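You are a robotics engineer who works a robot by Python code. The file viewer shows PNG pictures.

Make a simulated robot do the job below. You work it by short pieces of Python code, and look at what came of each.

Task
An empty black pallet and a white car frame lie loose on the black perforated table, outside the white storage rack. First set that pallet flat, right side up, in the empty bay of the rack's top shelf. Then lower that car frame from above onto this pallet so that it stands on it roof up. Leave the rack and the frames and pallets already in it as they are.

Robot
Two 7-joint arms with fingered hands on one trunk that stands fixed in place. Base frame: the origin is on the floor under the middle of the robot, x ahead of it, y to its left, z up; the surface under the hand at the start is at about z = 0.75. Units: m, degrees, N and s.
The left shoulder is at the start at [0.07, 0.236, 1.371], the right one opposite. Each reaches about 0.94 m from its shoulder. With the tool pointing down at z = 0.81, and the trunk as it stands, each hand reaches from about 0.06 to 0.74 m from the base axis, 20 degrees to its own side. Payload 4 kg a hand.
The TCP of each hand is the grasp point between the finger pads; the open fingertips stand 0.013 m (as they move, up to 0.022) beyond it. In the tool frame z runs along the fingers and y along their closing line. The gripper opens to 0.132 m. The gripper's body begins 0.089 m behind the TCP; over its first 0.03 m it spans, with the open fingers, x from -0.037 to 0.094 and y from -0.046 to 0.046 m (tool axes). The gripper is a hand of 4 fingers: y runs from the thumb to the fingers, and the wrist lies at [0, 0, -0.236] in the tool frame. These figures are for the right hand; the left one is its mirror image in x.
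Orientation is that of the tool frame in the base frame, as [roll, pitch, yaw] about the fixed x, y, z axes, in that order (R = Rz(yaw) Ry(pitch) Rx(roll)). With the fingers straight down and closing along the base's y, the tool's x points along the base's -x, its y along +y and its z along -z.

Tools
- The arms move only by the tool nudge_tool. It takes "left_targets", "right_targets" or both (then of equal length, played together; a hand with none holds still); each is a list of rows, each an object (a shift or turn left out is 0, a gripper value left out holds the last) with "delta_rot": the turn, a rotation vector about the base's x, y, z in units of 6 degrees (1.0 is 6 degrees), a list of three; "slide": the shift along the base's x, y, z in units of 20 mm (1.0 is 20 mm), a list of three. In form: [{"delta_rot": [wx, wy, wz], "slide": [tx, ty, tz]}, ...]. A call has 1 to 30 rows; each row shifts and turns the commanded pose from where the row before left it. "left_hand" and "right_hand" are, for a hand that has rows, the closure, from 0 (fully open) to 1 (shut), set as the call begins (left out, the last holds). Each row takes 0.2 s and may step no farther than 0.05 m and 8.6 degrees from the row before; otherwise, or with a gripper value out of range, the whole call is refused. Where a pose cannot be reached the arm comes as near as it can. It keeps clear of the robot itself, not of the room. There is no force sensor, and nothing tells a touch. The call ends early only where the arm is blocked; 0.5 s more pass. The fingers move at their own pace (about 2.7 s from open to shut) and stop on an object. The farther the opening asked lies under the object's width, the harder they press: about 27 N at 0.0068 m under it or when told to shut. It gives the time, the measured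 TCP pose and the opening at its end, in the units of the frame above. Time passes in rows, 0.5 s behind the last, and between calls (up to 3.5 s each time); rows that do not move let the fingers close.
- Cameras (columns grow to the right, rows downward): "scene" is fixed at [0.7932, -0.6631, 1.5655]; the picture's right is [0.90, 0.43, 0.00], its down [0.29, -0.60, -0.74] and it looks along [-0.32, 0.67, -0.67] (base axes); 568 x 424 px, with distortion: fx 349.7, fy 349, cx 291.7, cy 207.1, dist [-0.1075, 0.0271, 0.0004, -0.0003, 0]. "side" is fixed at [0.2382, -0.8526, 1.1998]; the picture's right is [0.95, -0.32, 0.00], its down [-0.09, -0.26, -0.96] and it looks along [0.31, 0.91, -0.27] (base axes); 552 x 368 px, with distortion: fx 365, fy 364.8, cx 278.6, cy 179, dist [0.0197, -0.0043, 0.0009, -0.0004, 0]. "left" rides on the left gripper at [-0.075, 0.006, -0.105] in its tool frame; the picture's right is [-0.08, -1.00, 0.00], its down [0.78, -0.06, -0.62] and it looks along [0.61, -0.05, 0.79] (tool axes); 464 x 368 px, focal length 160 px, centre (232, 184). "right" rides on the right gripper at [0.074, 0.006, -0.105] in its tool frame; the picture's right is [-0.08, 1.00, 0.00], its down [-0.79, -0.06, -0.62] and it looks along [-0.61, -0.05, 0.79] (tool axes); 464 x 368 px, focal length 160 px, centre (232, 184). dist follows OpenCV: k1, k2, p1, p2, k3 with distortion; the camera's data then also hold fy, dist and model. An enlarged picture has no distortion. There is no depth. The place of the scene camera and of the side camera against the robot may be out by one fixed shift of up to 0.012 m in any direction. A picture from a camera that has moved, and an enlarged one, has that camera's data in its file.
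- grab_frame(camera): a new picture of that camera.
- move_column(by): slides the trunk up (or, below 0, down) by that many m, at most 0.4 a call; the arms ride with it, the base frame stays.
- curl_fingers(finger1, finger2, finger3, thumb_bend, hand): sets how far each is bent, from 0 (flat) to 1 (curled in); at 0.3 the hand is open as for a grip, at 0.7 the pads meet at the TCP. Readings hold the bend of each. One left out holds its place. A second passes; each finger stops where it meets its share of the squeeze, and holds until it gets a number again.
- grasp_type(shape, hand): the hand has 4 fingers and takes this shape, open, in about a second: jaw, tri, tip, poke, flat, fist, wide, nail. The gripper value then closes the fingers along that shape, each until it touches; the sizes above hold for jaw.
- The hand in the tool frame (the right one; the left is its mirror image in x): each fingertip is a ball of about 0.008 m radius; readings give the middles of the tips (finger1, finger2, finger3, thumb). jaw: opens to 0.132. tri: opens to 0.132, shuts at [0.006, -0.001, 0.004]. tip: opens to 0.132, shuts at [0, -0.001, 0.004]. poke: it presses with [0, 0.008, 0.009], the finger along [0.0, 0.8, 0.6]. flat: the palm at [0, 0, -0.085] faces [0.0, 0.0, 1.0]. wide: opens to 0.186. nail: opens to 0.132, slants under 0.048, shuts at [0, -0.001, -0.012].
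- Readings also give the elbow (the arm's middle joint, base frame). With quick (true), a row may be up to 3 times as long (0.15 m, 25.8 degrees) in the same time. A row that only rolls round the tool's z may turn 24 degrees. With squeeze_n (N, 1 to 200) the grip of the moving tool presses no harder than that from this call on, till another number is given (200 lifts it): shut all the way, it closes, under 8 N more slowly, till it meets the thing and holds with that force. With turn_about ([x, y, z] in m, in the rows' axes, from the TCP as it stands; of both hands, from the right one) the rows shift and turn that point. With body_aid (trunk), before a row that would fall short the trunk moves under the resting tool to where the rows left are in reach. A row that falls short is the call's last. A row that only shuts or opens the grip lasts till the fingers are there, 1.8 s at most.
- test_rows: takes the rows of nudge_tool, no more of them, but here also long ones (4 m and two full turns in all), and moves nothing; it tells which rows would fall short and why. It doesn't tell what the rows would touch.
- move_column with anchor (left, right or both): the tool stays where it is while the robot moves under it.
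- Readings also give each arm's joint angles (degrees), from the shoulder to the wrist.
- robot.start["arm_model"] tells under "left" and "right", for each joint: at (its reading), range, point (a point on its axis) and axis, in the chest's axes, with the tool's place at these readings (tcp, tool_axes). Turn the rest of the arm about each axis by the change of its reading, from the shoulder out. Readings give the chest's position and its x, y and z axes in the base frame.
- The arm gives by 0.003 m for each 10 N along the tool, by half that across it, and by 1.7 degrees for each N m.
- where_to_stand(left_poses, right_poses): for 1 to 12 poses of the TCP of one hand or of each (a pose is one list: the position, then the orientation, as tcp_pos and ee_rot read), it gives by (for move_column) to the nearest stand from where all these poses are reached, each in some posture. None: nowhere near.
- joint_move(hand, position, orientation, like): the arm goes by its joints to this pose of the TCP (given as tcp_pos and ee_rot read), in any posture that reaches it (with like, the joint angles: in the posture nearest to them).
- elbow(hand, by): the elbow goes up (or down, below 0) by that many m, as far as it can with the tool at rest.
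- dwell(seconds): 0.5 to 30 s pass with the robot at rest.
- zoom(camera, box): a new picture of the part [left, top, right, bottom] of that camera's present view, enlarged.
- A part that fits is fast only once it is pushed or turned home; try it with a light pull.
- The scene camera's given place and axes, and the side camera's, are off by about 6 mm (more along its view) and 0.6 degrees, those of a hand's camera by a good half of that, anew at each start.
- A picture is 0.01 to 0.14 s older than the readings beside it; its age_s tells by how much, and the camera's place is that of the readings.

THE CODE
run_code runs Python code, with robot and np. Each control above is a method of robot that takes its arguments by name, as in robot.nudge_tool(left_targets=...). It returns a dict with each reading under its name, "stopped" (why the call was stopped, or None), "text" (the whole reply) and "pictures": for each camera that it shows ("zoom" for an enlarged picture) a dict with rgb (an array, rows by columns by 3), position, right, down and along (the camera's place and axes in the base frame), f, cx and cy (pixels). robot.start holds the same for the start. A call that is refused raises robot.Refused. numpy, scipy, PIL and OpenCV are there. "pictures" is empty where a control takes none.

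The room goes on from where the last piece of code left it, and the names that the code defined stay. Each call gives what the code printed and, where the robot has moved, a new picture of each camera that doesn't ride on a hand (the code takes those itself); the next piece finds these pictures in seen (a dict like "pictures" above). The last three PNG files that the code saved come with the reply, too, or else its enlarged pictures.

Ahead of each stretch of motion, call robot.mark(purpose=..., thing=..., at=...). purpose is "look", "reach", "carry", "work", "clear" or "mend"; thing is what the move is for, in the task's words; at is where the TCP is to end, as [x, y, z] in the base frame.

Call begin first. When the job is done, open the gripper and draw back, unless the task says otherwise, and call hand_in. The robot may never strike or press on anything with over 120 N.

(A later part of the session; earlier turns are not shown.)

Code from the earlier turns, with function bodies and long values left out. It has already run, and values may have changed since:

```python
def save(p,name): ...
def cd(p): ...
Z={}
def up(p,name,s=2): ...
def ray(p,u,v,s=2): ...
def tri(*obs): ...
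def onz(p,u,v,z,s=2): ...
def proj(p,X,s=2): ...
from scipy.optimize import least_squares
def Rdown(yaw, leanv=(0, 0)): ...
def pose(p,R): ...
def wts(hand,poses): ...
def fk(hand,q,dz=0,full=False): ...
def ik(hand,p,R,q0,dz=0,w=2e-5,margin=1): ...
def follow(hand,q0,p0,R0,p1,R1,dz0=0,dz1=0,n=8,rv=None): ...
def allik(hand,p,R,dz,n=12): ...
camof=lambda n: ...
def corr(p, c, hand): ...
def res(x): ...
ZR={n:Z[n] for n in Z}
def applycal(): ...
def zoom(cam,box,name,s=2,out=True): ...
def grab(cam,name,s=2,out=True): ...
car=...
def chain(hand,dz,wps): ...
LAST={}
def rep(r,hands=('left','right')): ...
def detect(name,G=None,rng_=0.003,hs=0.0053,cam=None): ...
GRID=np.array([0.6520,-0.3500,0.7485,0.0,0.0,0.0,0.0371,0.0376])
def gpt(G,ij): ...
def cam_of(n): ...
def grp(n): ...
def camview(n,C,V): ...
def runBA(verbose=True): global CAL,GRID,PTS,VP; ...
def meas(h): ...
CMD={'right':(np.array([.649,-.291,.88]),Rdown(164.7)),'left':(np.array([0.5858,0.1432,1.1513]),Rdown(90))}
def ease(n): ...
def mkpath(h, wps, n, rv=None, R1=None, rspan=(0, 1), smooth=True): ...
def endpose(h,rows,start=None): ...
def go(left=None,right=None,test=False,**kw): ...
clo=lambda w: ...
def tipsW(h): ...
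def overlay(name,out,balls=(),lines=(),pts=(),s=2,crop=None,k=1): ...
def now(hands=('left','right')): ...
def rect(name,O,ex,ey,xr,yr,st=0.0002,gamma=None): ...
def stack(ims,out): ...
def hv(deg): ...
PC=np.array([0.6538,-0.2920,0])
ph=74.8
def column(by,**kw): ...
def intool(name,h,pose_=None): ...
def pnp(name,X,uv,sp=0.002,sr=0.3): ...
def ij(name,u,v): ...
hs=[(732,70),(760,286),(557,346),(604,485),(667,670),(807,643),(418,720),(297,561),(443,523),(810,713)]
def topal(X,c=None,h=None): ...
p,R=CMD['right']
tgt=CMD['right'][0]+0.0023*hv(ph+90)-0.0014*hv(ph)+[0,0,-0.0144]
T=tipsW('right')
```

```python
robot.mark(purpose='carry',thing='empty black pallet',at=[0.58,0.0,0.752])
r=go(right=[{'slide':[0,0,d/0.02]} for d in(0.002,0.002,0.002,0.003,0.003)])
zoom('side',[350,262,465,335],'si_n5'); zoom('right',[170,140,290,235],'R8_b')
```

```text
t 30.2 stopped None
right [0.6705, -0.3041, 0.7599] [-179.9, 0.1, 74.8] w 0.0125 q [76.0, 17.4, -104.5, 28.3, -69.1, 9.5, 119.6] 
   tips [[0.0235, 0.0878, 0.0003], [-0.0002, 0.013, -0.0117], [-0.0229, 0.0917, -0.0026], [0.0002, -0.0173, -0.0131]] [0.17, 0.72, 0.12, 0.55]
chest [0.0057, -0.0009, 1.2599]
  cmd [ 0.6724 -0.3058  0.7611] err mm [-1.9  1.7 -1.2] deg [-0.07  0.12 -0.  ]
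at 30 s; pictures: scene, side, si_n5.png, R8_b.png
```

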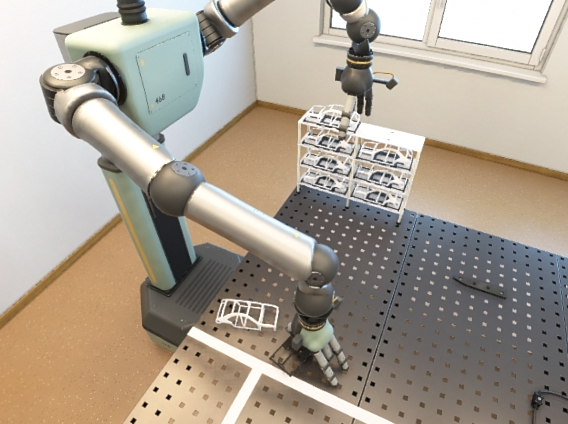

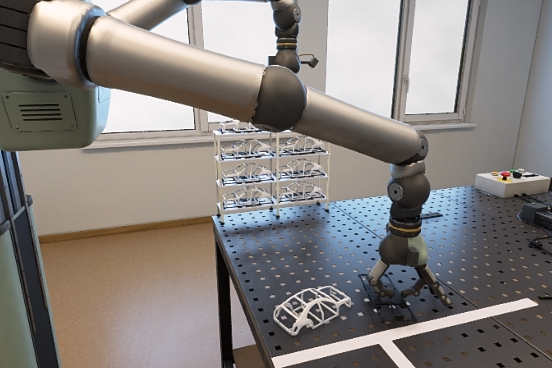

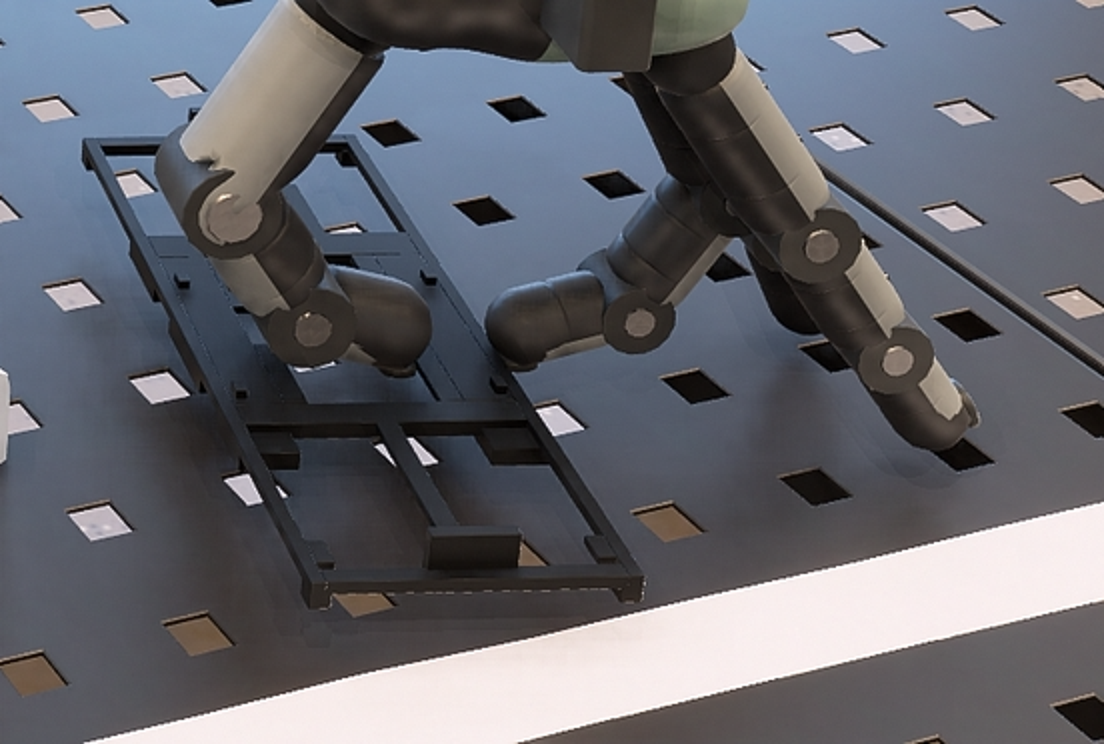

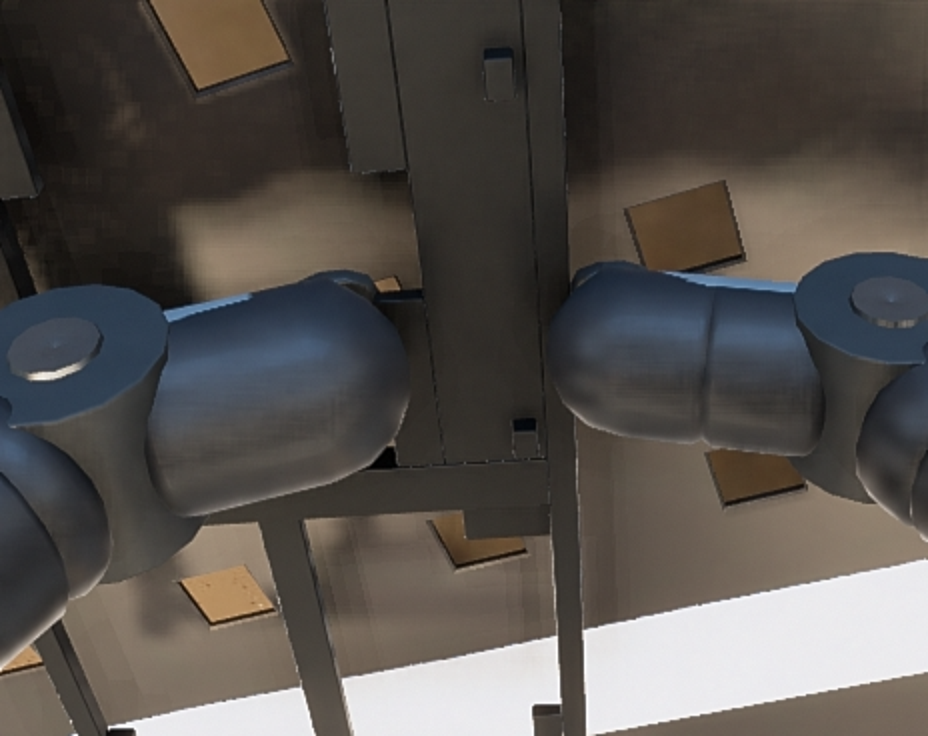

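```python
r=robot.curl_fingers(finger1=0.0,finger3=0.0,hand='right'); rep(r,('right',))
zoom('side',[350,262,465,335],'si_n6'); zoom('right',[170,140,290,235],'R9_b')
```

```text
t 31.1 stopped None
right [0.6706, -0.3041, 0.7599] [-179.9, 0.1, 74.8] w 0.0991 q [76.0, 17.4, -104.5, 28.2, -69.1, 9.6, 119.5] 
   tips [[0.023, 0.0948, -0.0056], [-0.0002, 0.013, -0.0117], [-0.0237, 0.0889, -0.0015], [0.0002, -0.0173, -0.0131]] [0.1, 0.72, 0.14, 0.55]
chest [0.0058, -0.0005, 1.2599]
at 31 s; pictures: scene, side, si_n6.png, R9_b.png
```

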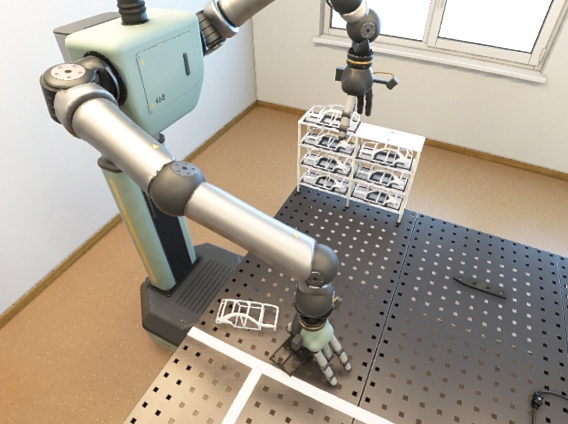

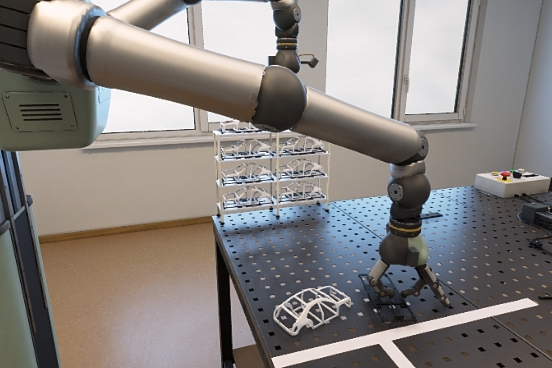

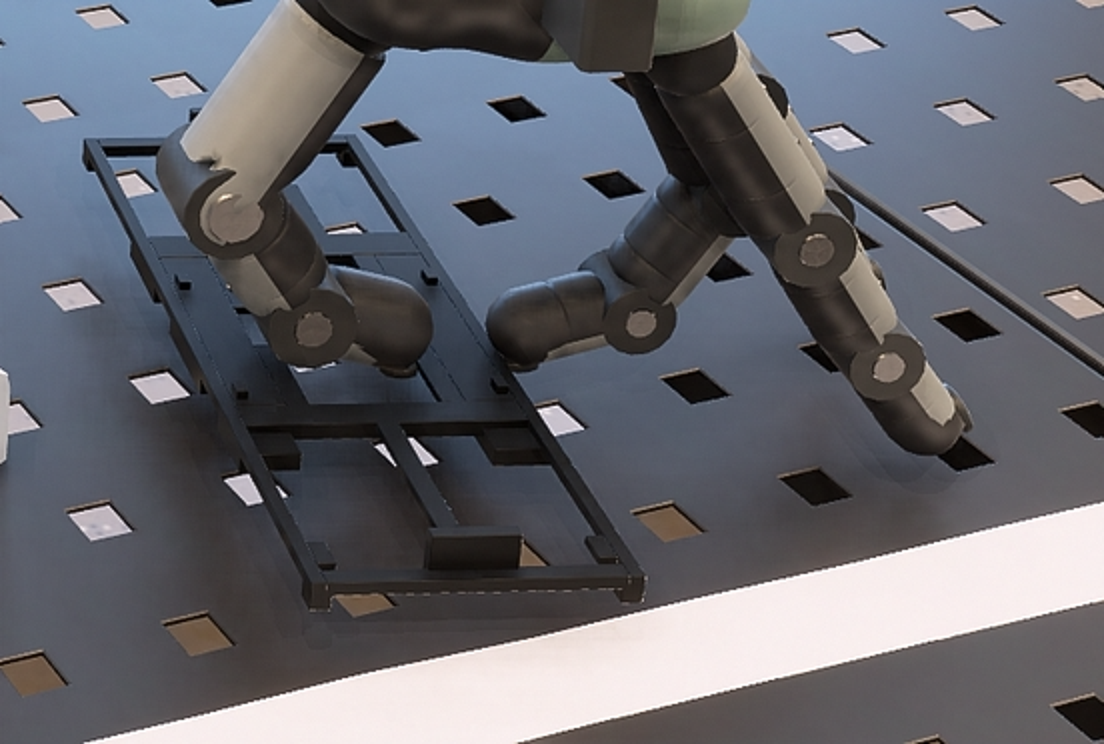

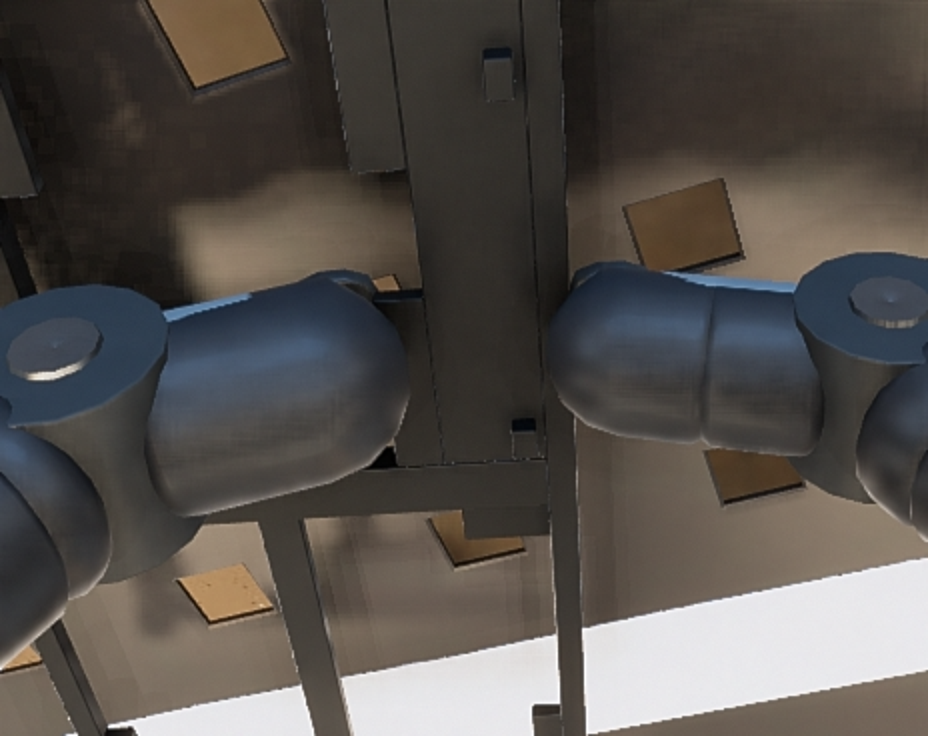

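```python
robot.mark(purpose='carry',thing='empty black pallet',at=[0.551,-0.043,0.75])
c=CMD['right'][0]
rows=mkpath('right',[[c[0]-0.005,c[1]+0.01,0.79],[0.556,-0.055,0.79],[0.551,-0.043,0.762]],14)
go(right=rows,test=True)
r=go(right=rows)
zoom('right',[130,100,330,250],'R10_b')
```

```text
right_targets 14 max step 0.0312 0.0
every row is in reach
right fingertips at the last pose, as now bent (base frame): [[0.648, -0.045, 0.769], [0.563, -0.046, 0.774], [0.63, -0.088, 0.764], [0.534, -0.038, 0.776]]
t 35.1 stopped None
right [0.5517, -0.0431, 0.7636] [-179.9, 0.1, 74.8] w 0.101 q [72.3, 11.0, -94.3, 68.4, -76.3, -13.4, 161.8] 
   tips [[0.0238, 0.0968, -0.0065], [-0.0002, 0.013, -0.0117], [-0.0227, 0.0883, -0.0007], [0.0002, -0.0173, -0.0131]] [0.08, 0.72, 0.15, 0.55]
chest [0.0052, 0.0002, 1.2592]
  cmd [ 0.551 -0.043  0.762] err mm [ 0.7 -0.1  1.6] deg [-0.07  0.12 -0.  ]
at 35 s; pictures: scene, side, R10_b.png
```

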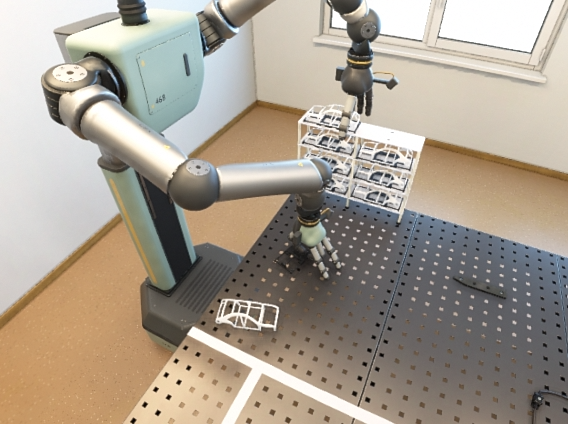

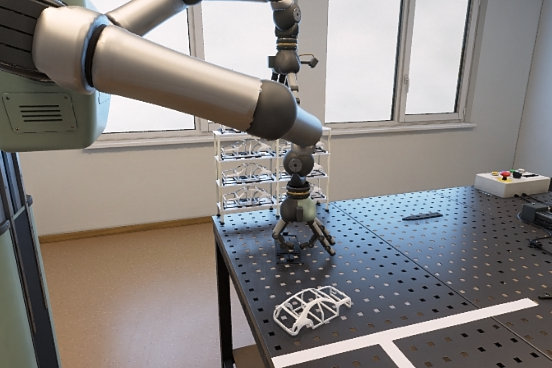

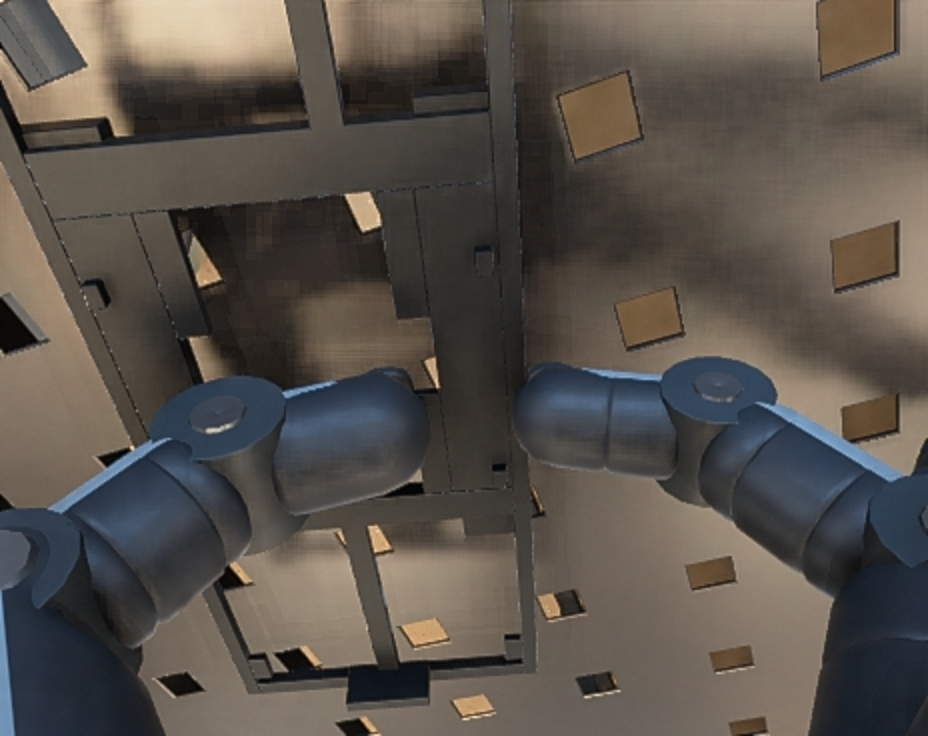

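```python
print(LAST['right_shape'])
r=go(right=[{'slide':[0,0,d/0.02]} for d in(-0.001,-0.002,-0.002)],right_hand=clo(0.009),squeeze_n=5)
print(LAST['right_shape'])
zoom('side',[255,215,347,277],'si_m1')
```

```text
fingers
t 36.1 stopped None
right [0.5512, -0.0423, 0.7576] [-179.9, 0.1, 74.8] w 0.011 q [71.8, 10.7, -94.6, 67.9, -75.8, -13.6, 161.4] 
   tips [[0.0227, 0.0872, -0.0023], [-0.0002, 0.0135, -0.0092], [-0.0227, 0.0908, -0.0029], [0.0005, -0.0169, -0.012]] [0.17, 0.72, 0.12, 0.56]
chest [0.0052, 0.0003, 1.2592]
  cmd [ 0.551 -0.043  0.757] err mm [0.2 0.7 0.6] deg [-0.07  0.12 -0.  ]
nail
at 36 s; pictures: scene, side, si_m1.png
```

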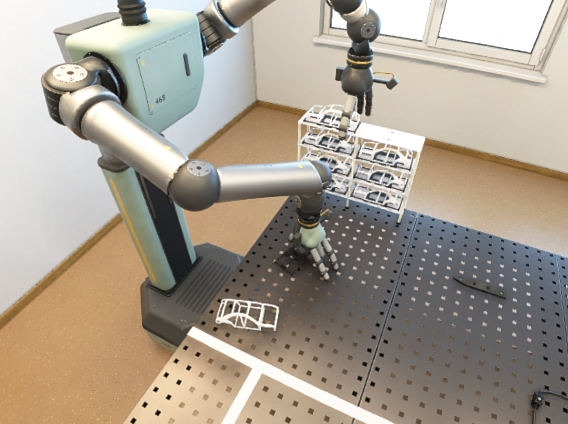

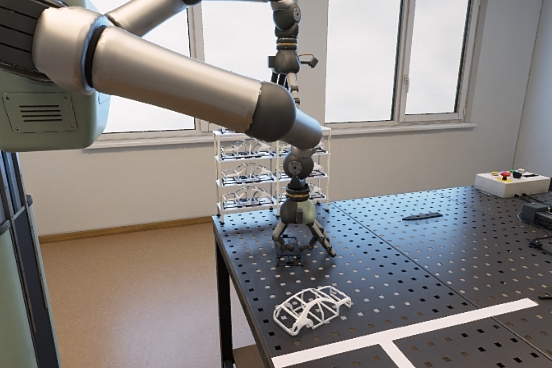

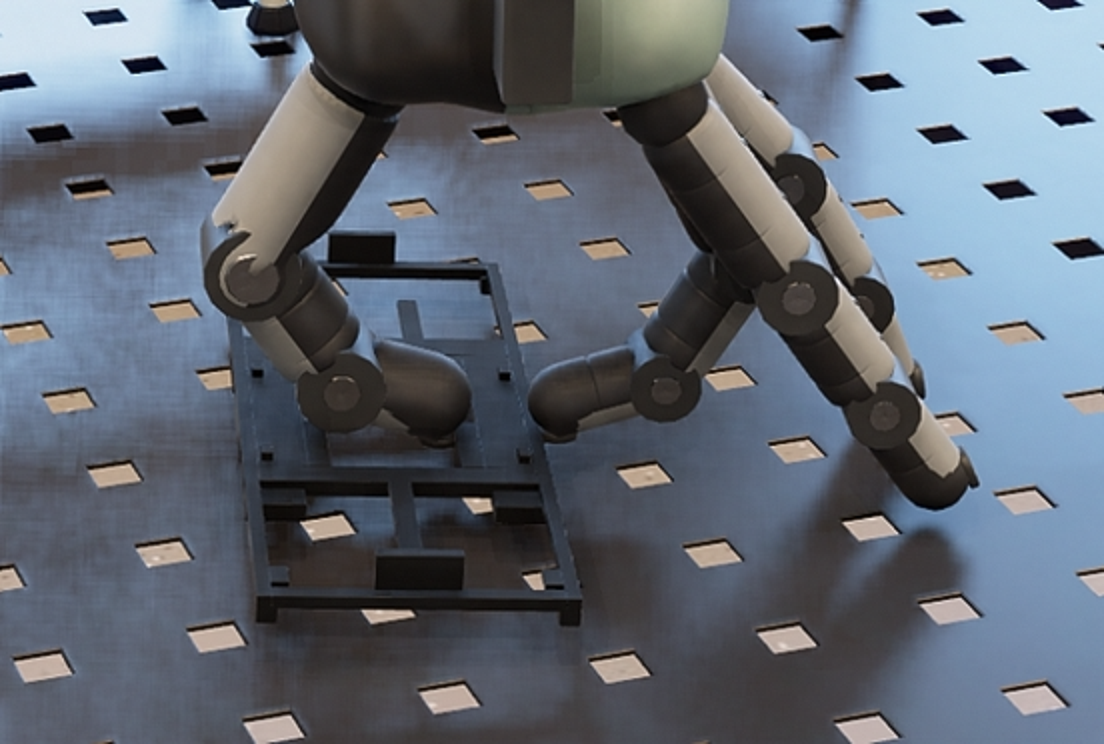

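```python
r=go(right=[{'slide':[0,0,d/0.02]} for d in(-0.0025,-0.002,-0.0012)])
zoom('side',[255,215,347,277],'si_m2')
robot.mark(purpose='clear',thing='empty black pallet',at=[0.551,-0.043,0.80])
r=go(right=[{'slide':[0,0,0]}],right_hand=clo(0.026))
zoom('side',[255,215,347,277],'si_m3'); zoom('right',[130,100,330,250],'R11_b')
```

```text
t 37.0 stopped None
right [0.5521, -0.0422, 0.755] [179.4, -0.2, 74.7] w 0.011 q [71.4, 10.9, -94.7, 68.0, -74.9, -14.5, 161.2] 
   tips [[0.0229, 0.0852, 0.0007], [-0.0002, 0.0135, -0.0092], [-0.0227, 0.0908, -0.0029], [0.0005, -0.0169, -0.012]] [0.2, 0.72, 0.12, 0.56]
chest [0.0043, -0.0004, 1.2579]
  cmd [ 0.551  -0.043   0.7513] err mm [1.1 0.8 3.7] deg [ 0.04 -0.63 -0.1 ]
t 38.6 stopped None
right [0.5497, -0.0421, 0.7519] [-179.9, 0.1, 74.7] w 0.0252 q [71.2, 10.6, -94.8, 67.1, -75.0, -13.8, 160.7] 
   tips [[0.023, 0.102, -0.012], [-0.0012, 0.0211, -0.0096], [-0.0228, 0.1021, -0.0124], [-0.0003, -0.0227, -0.0116]] [0.02, 0.67, 0.02, 0.51]
chest [0.0049, -0.0002, 1.2599]
  cmd [ 0.551  -0.043   0.7513] err mm [-1.3  0.9  0.6] deg [-0.07  0.12 -0.1 ]
at 39 s; pictures: scene, side, si_m2.png, si_m3.png, R11_b.png
```

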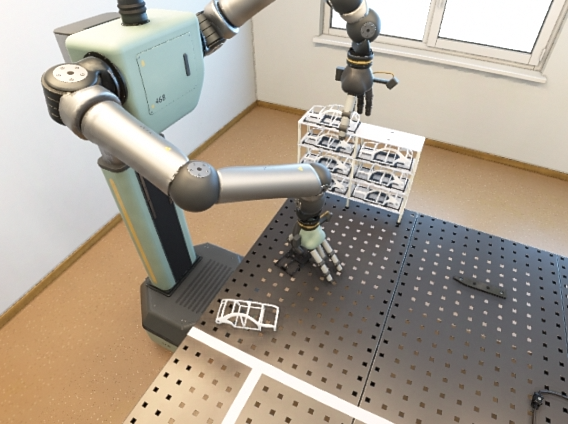

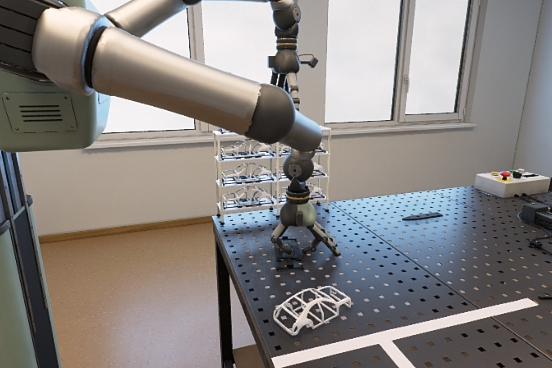

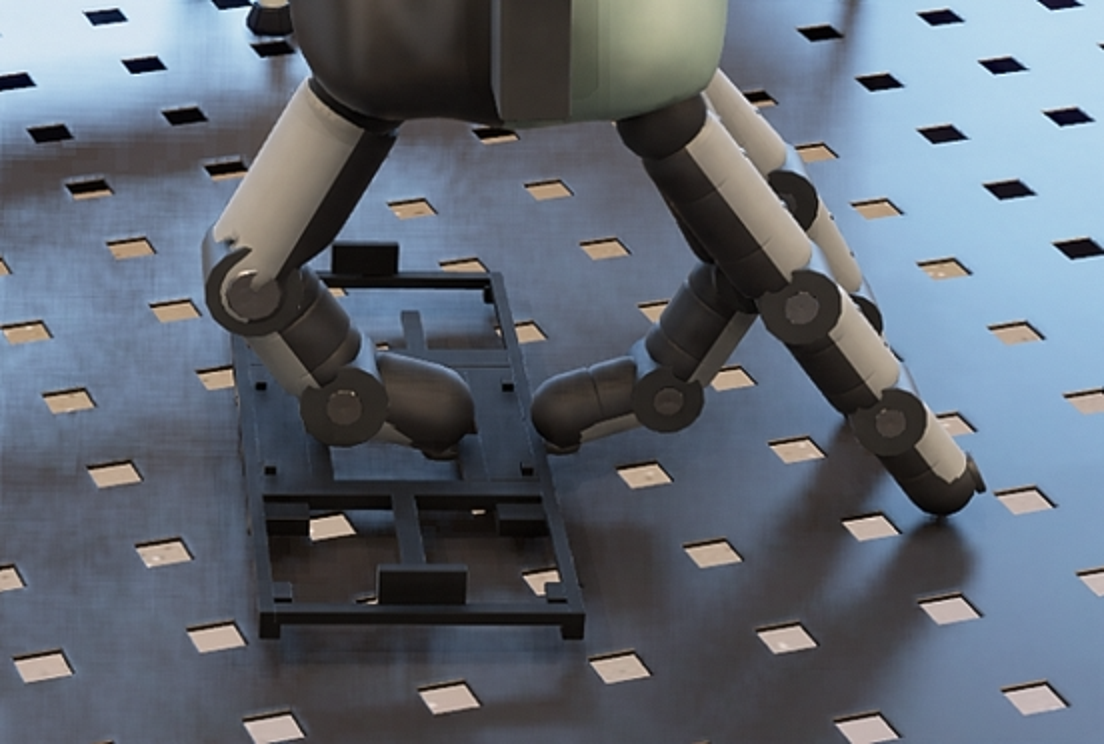

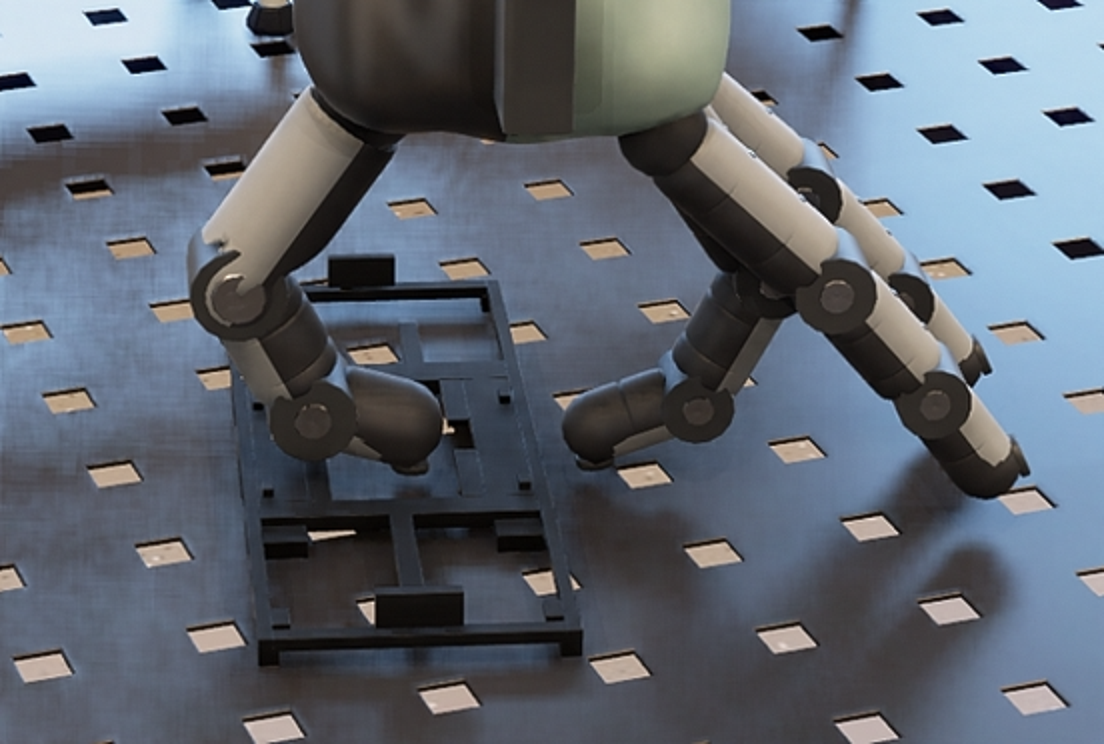

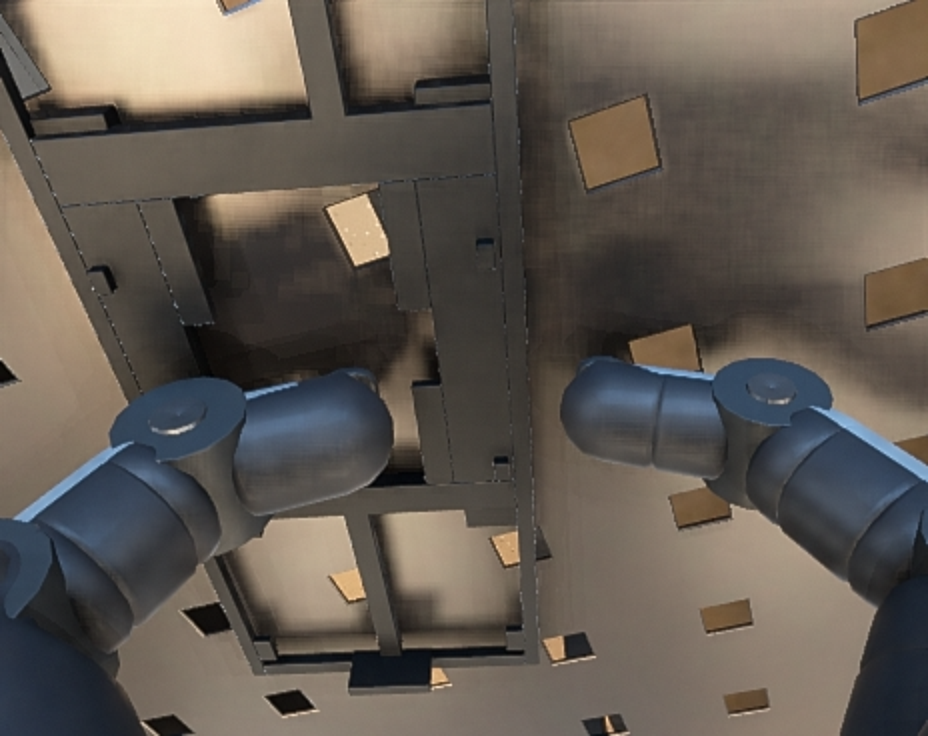

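```python
cs={'FL':('si_m3',258,641),'FR':('si_m3',582,629),'RR':('si_m3',497,281)}
for k,o in cs.items(): print(k,onz(*o,0.757))
hs=[(614,142),(725,615),(746,701),(567,648),(290,702),(603,724),(700,508)]
print([ij('R11_b',*h) for h in hs]); pnp('R11_b',gpt(GRID,[ij('R11_b',*h) for h in hs]),hs)
for o in [('R11_b',538,663),('R11_b',254,675),('R11_b',413,384),('R11_b',380,185)]: print(o,onz(*o,0.757))
BOX=[((0.395,0.218,0.75),(0.775,0.312,1.041)),((0.412,0.228,1.04),(0.578,0.30,1.078)),((0.45,0.238,1.04),(0.55,0.29,1.095))]
def clear(hand,q,dz):
    p,R,J=fk(hand,q,dz,True); pts=[J[1],J[3],J[4],J[5],p-R[:,2]*0.1]; best=9
    for a,b in zip(pts[:-1],pts[1:]):
        S=a+(b-a)*np.linspace(0,1,15)[:,None]
        for lo,hi in BOX: best=min(best,np.linalg.norm(np.maximum(np.maximum(np.array(lo)-S,S-np.array(hi)),0),axis=1).min())
    return best-0.05
for dz in(-0.11,0.0,0.04):
    o=[q for q in allik('left',[0.505,-0.03,0.75],Rdown(164.8),dz,24) if q[2]<-30]
    print(dz,[(int(q[2]),int(q[3]),int(q[4]),int(q[6]),round(clear('left',q,dz),3)) for q in sorted(o,key=lambda q:q[2])])
```

```text
FL [ 0.4745 -0.1025  0.757 ]
FR [ 0.5381 -0.1189  0.757 ]
RR [0.581  0.0399 0.757 ]
[array([-2.,  9.]), array([-2.,  6.]), array([-2.,  5.]), array([-3.,  6.]), array([-5.,  6.]), array([-3.,  5.]), array([-2.,  7.])]
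pnp R11_b [-0.95 -0.98  0.65] [-0.24  0.01 -0.1 ] rms 0.87
('R11_b', 538, 663) [ 0.5378 -0.12    0.757 ]
('R11_b', 254, 675) [ 0.4743 -0.1032  0.757 ]
('R11_b', 413, 384) [ 0.5413 -0.0377  0.757 ]
('R11_b', 380, 185) [ 0.5499 -0.0057  0.757 ]
-0.11 [(-125, 74, -54, -24, np.float64(0.086)), (-107, 70, -68, -35, np.float64(0.036)), (-98, 68, -74, -39, np.float64(0.016)), (-81, 64, -82, -46, np.float64(-0.013)), (-81, 64, -82, -46, np.float64(-0.013)), (-81, 64, -82, -46, np.float64(-0.013)), (-52, 64, 82, 133, np.float64(0.1)), (-46, 73, 58, 152, np.float64(0.108)), (-45, 73, 57, 153, np.float64(0.108)), (-43, 76, 46, 162, np.float64(0.109)), (-40, 78, 36, 169, np.float64(0.11)), (-40, 78, 35, 170, np.float64(0.11)), (-39, 78, 34, 170, np.float64(0.11)), (-39, 78, 34, 170, np.float64(0.11)), (-39, 78, 34, 170, np.float64(0.11))]
0.0 [(-137, 54, -44, -28, np.float64(0.131)), (-123, 51, -53, -39, np.float64(0.108)), (-113, 49, -58, -46, np.float64(0.094)), (-79, 44, -66, -68, np.float64(0.053)), (-63, 44, -66, -79, np.float64(0.044)), (-45, 47, -61, -95, np.float64(0.042))]
0.04 [(-145, 44, -38, -26, np.float64(0.148)), (-102, 33, -58, -62, np.float64(0.108)), (-96, 32, -58, -66, np.float64(0.103)), (-57, 36, -54, -96, np.float64(0.066)), (-33, 48, -26, -135, np.float64(0.074))]
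at 39 s; pictures: none, as the robot has not moved
```

```python
CP={k:tri(*o) for k,o in car.items()}
mids=np.array([(CP[a+'_L'][0]+CP[a+'_R'][0])/2 for a in('roofF','roofR','cowl','deck')])
Oc=(mids[0]+mids[1])/2; Oc[2]=GRID[2]; ch=18.3; print(Oc)
for k,(X,e) in CP.items(): print(k,topal(X,Oc,ch))
# racked frame: side profile
nb=(PTS['npRN']+PTS['npRF'])/2; nh=np.degrees(np.arctan2(*(PTS['npRF']-PTS['npRN'])[[1,0]]))-90; print(nb,nh)
nbc=nb-0.0827*hv(nh); print('neighbour centre',nbc)
ez=np.array([0,0,1.])
stack([rect('si_top1',nbc-0.024*hv(nh+90),hv(nh),ez,(-.1,.1),(-.012,.06),gamma=(255,2.5)),rect('si_top1',nbc-0.0318*hv(nh+90),hv(nh),ez,(-.1,.1),(-.012,.06),gamma=(255,2.5)),
 rect('si_car',Oc-0.024*hv(ch+90),-hv(ch),ez,(-.1,.1),(-.012,.06))],'o1')
```

```text
[ 0.4783 -0.2892  0.751 ]
sillF_R [ 52.6 -31.3  -0.1]
sillR_R [-14.9 -30.9  -0.5]
frontbot_R [ 88.6 -28.   -0.8]
roofF_R [ 18.8 -18.1  45. ]
roofF_L [19.3 17.7 44.1]
roofR_R [-19.  -17.5  44.1]
roofR_L [-19.   17.9  43.9]
cowl_R [ 48.8 -24.8  27.4]
cowl_L [48.8 25.5 27.5]
deck_R [-45.3 -24.   31.4]
deck_L [-45.5  24.1  31. ]
Btop_R [  3.8 -22.   43. ]
Bmid_R [ 10.1 -30.9  21. ]
Bbot_R [  9.9 -30.9   3. ]
winR_R [-29.6 -28.6  28.5]
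frontTop_R [ 89.1 -27.3  19.7]
[0.5767 0.264  1.0438] 1.690202252786932
neighbour centre [0.494  0.2616 1.0438]
at 39 s; pictures: o1.png
```

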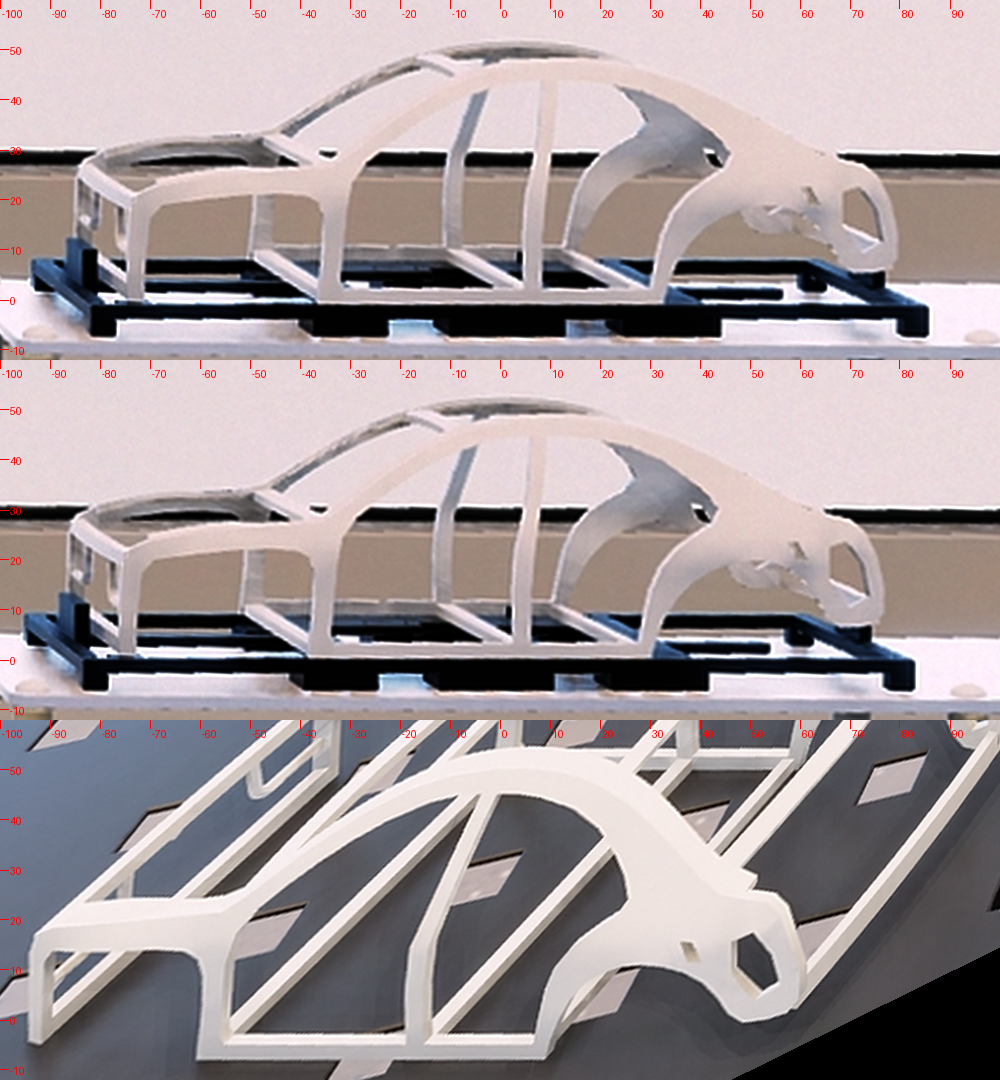

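```python
PC=np.array([0.5277,-0.0315,0]); ph=75.1
robot.mark(purpose='clear',thing='empty black pallet',at=[0.551,-0.043,0.861])
r=column(0.11)
GL=PC-0.007*hv(ph)+0.0239*hv(ph+90)
robot.mark(purpose='reach',thing='empty black pallet',at=[GL[0],GL[1],0.75])
r=robot.grasp_type(shape='nail',hand='left'); rep(r,('left',))
print(CMD['left'][0],CMD['right'][0])
GC=Oc-0.0065*hv(ch)
rl=mkpath('left',[[0.53,0.03,1.10],[GL[0],GL[1],0.86],[GL[0],GL[1],0.768]],19,R1=Rdown(ph+90),rspan=(0.1,0.85))
rr=mkpath('right',[[GC[0],GC[1],0.855]],16,rv=np.array([0,0,np.radians(ch+90+15.2)]))
go(left=rl,right=rr,test=True)
```

```text
t 40.5 stopped None
left [0.5863, 0.1447, 1.2305] [-180.0, -0.2, 180.0] w 0.132 q [127.2, 19.2, -120.5, 84.1, -77.6, 36.2, -120.8] 
   tips [[-0.0231, 0.0744, 0.0046], [0.0, 0.0742, 0.0049], [0.0231, 0.074, 0.0047], [0.0004, -0.076, 0.0029]] [0.3, 0.3, 0.3, 0.3]
right [0.5505, -0.0422, 0.8606] [-179.8, 0.1, 74.7] w 0.0252 q [71.1, 10.5, -95.0, 66.8, -74.7, -13.8, 160.5] 
   tips [[0.023, 0.102, -0.012], [-0.0012, 0.0211, -0.0096], [-0.0229, 0.103, -0.012], [-0.0003, -0.0227, -0.0116]] [0.02, 0.67, 0.01, 0.51]
chest [0.0061, 0.0005, 1.3714]
t 41.4 stopped None
left [0.5864, 0.1437, 1.231] [-180.0, -0.1, 180.0] w 0.1321 q [127.3, 19.2, -120.5, 84.1, -77.6, 36.3, -120.7] 
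   tips [[-0.0225, 0.1012, -0.0096], [0.0, 0.0742, 0.0049], [0.023, 0.1003, -0.0097], [-0.0003, -0.0764, 0.0033]] [0.02, 0.3, 0.02, 0.25]
chest [0.0056, 0.0003, 1.3715]
[0.5858 0.1432 1.2313] [ 0.551  -0.043   0.8613]
left_targets 19 max step 0.0375 5.3
right_targets 19 max step 0.0222 7.7
every row is in reach
left fingertips at the last pose, as now bent (base frame): [[0.409, 0.017, 0.778], [0.429, -0.012, 0.763], [0.397, -0.028, 0.778], [0.574, -0.051, 0.765]]
right fingertips at the last pose, as now bent (base frame): [[0.418, -0.201, 0.868], [0.465, -0.271, 0.866], [0.461, -0.186, 0.868], [0.479, -0.313, 0.868]]
at 41 s; pictures: scene, side
```

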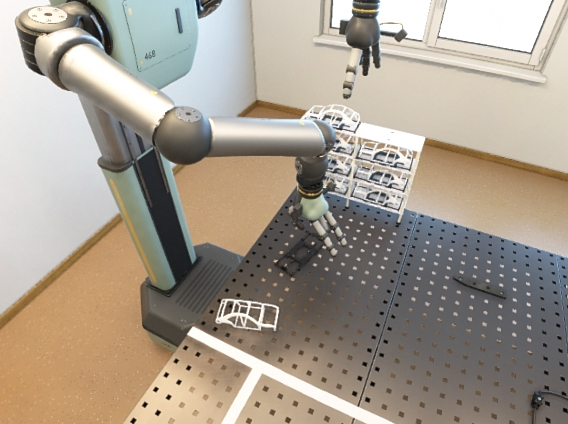

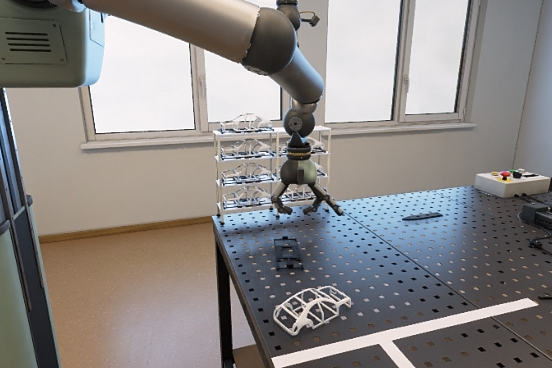

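```python
r=go(left=rl,right=rr,left_hand=clo(0.025))
print('clear',clear('left',LAST['left_joint angles'],0))
zoom('left',[134,100,334,250],'L2_b'); zoom('scene',[255,215,350,286],'sc_m4')
```

```text
t 46.3 stopped None
left [0.5007, -0.0319, 0.7683] [179.9, 0.1, -105.2] w 0.0248 q [70.7, -6.1, -121.8, 56.9, -55.1, -1.3, -37.1] 
   tips [[-0.0229, 0.103, -0.0121], [-0.0004, 0.0205, -0.0112], [0.0233, 0.0998, -0.0096], [-0.0007, -0.0219, -0.013]] [0.01, 0.68, 0.03, 0.51]
right [0.471, -0.2914, 0.8556] [179.7, 0.0, -161.9] w 0.0252 q [83.2, 47.5, -119.4, 98.6, -56.2, -9.5, 31.4] 
   tips [[0.023, 0.102, -0.012], [-0.0012, 0.0211, -0.0096], [-0.0229, 0.103, -0.012], [-0.0003, -0.0227, -0.0116]] [0.02, 0.67, 0.01, 0.51]
chest [0.0054, -0.0019, 1.3733]
  cmd [ 0.5028 -0.0321  0.768 ] err mm [-2.1  0.2  0.3] deg [ 0.12  0.07 -0.3 ]
  cmd [ 0.4722 -0.2912  0.855 ] err mm [-1.2 -0.2  0.6] deg [ 0.28  0.09 -0.2 ]
clear 0.11137956728058994
at 46 s; pictures: scene, side, L2_b.png, sc_m4.png
```

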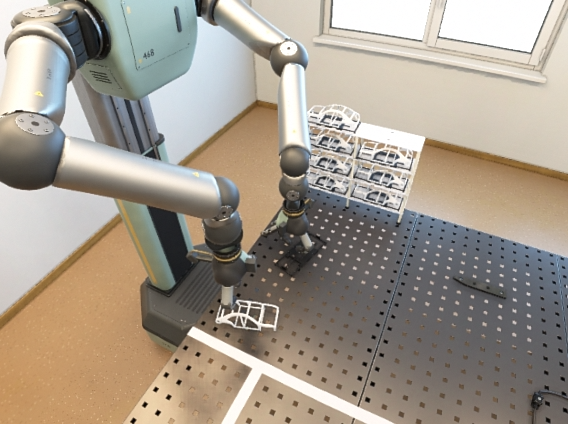

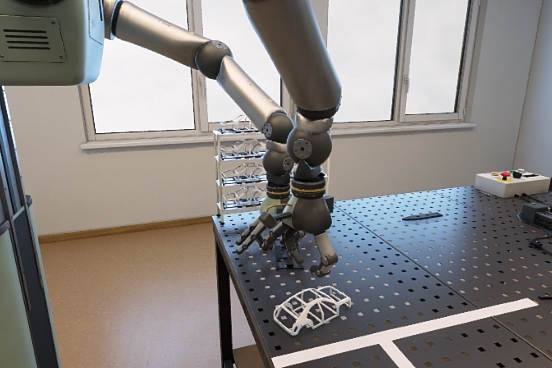

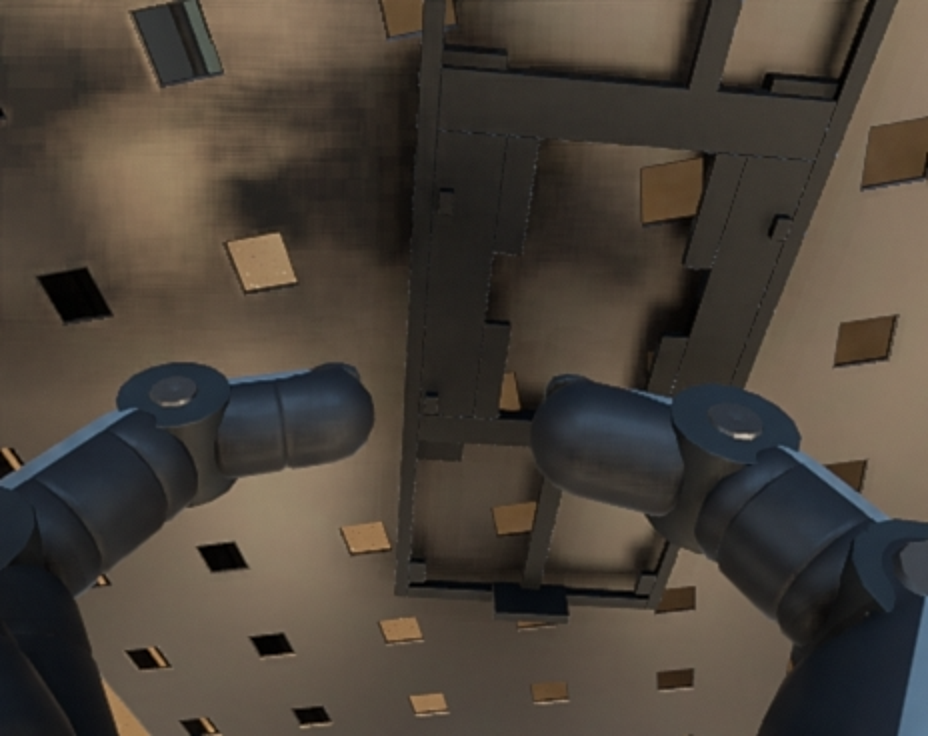

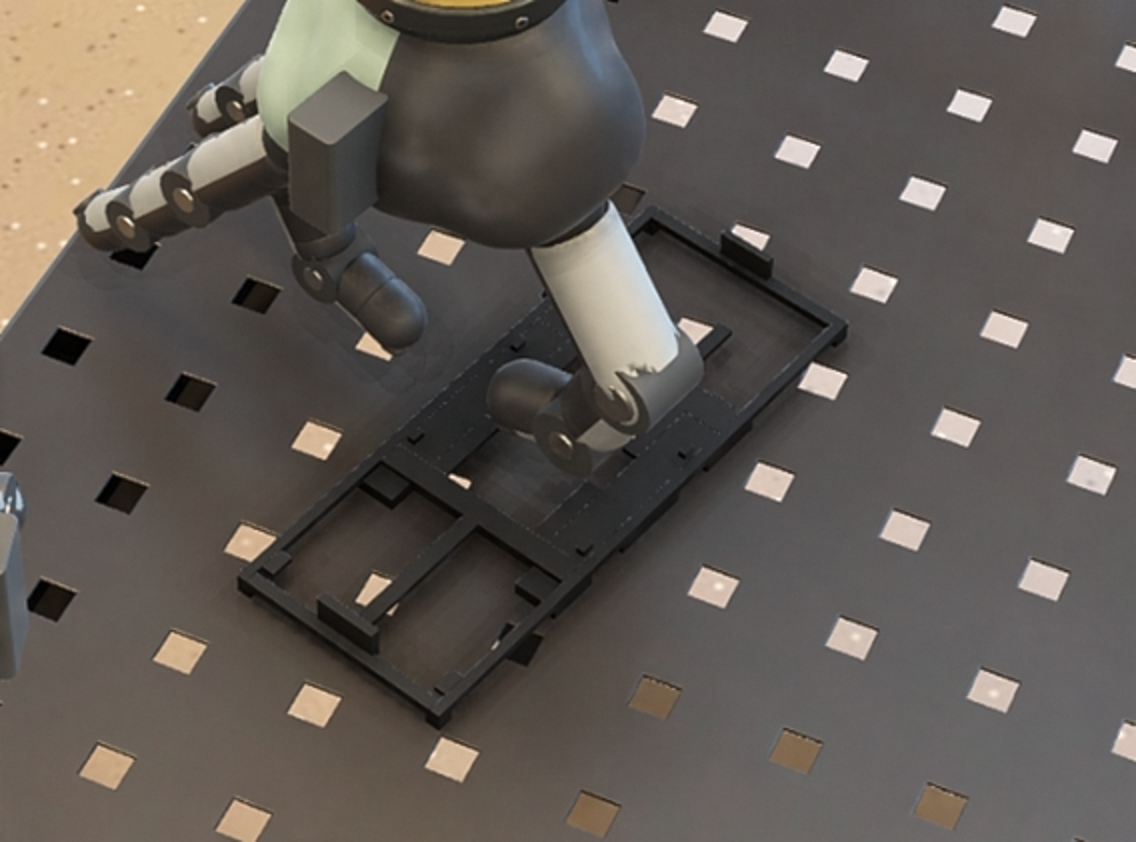

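```python
hs=[(178,42),(74,295),(261,262),(866,340),(222,556),(366,537),(150,658),(271,644),(402,630),(311,716),(429,704),(550,692),(675,679)]
print([ij('L2_b',*h) for h in hs]); pnp('L2_b',gpt(GRID,[ij('L2_b',*h) for h in hs]),hs)
for o in [('L2_b',395,594),('L2_b',655,609),('L2_b',510,323),('L2_b',539,140),('L2_b',522,255),('sc_m4',238,576),('sc_m4',437,714),('sc_m4',849,326),('sc_m4',650,206)]: print(o,topal(onz(*o,0.757)))
print('thumb',tri(('L2_b',590,436),('sc_m4',527,400)),'finger',tri(('L2_b',326,416),('sc_m4',394,316)))
print('thumb',topal(tri(('L2_b',590,436),('sc_m4',527,400))[0]),'finger',topal(tri(('L2_b',326,416),('sc_m4',394,316))[0]))
T=tipsW('left'); print([topal(t) for t in T])
overlay('L2_b','o1',[(T[1],0.0077),(T[3],0.0093)]); overlay('sc_m4','o2',[(T[1],0.0077),(T[3],0.0093),(T[2],0.0077)])
```

```text
[array([-5., 10.]), array([-6.,  9.]), array([-5.,  9.]), array([-2.,  8.]), array([-6.,  7.]), array([-5.,  7.]), array([-7.,  6.]), array([-6.,  6.]), array([-5.,  6.]), array([-6.,  5.]), array([-5.,  5.]), array([-4.,  5.]), array([-3.,  5.])]
pnp L2_b [1.84 0.43 1.36] [-0.14 -0.06 -0.09] rms 0.67
('L2_b', 395, 594) [-82.   33.3   6. ]
('L2_b', 655, 609) [-82.9 -32.3   6. ]
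('L2_b', 510, 323) [-2.3 14.3  6. ]
('L2_b', 539, 140) [31.  13.8  6. ]
('L2_b', 522, 255) [11.4 13.9  6. ]
('sc_m4', 238, 576) [-82.2  32.7   6. ]
('sc_m4', 437, 714) [-82.3 -31.7   6. ]
('sc_m4', 849, 326) [ 82.3 -34.3   6. ]
('sc_m4', 650, 206) [82.8 32.2  6. ]
thumb (array([ 0.524 , -0.039 ,  0.7809]), [np.float64(0.00018312717254085402), np.float64(0.00018312717254090184)]) finger (array([ 0.4821, -0.0276,  0.7805]), [np.float64(0.00028307801928231807), np.float64(0.00028307801928214026)])
thumb [-8.2  1.6 29.9] finger [-7.9 45.  29.4]
[array([ 16.1, 128.8,  29.6]), array([-6.8, 46.5, 28.5]), array([-30.1, 125.9,  27. ]), array([-6.8,  4.1, 30.2])]
at 46 s; pictures: o1.png, o2.png
```

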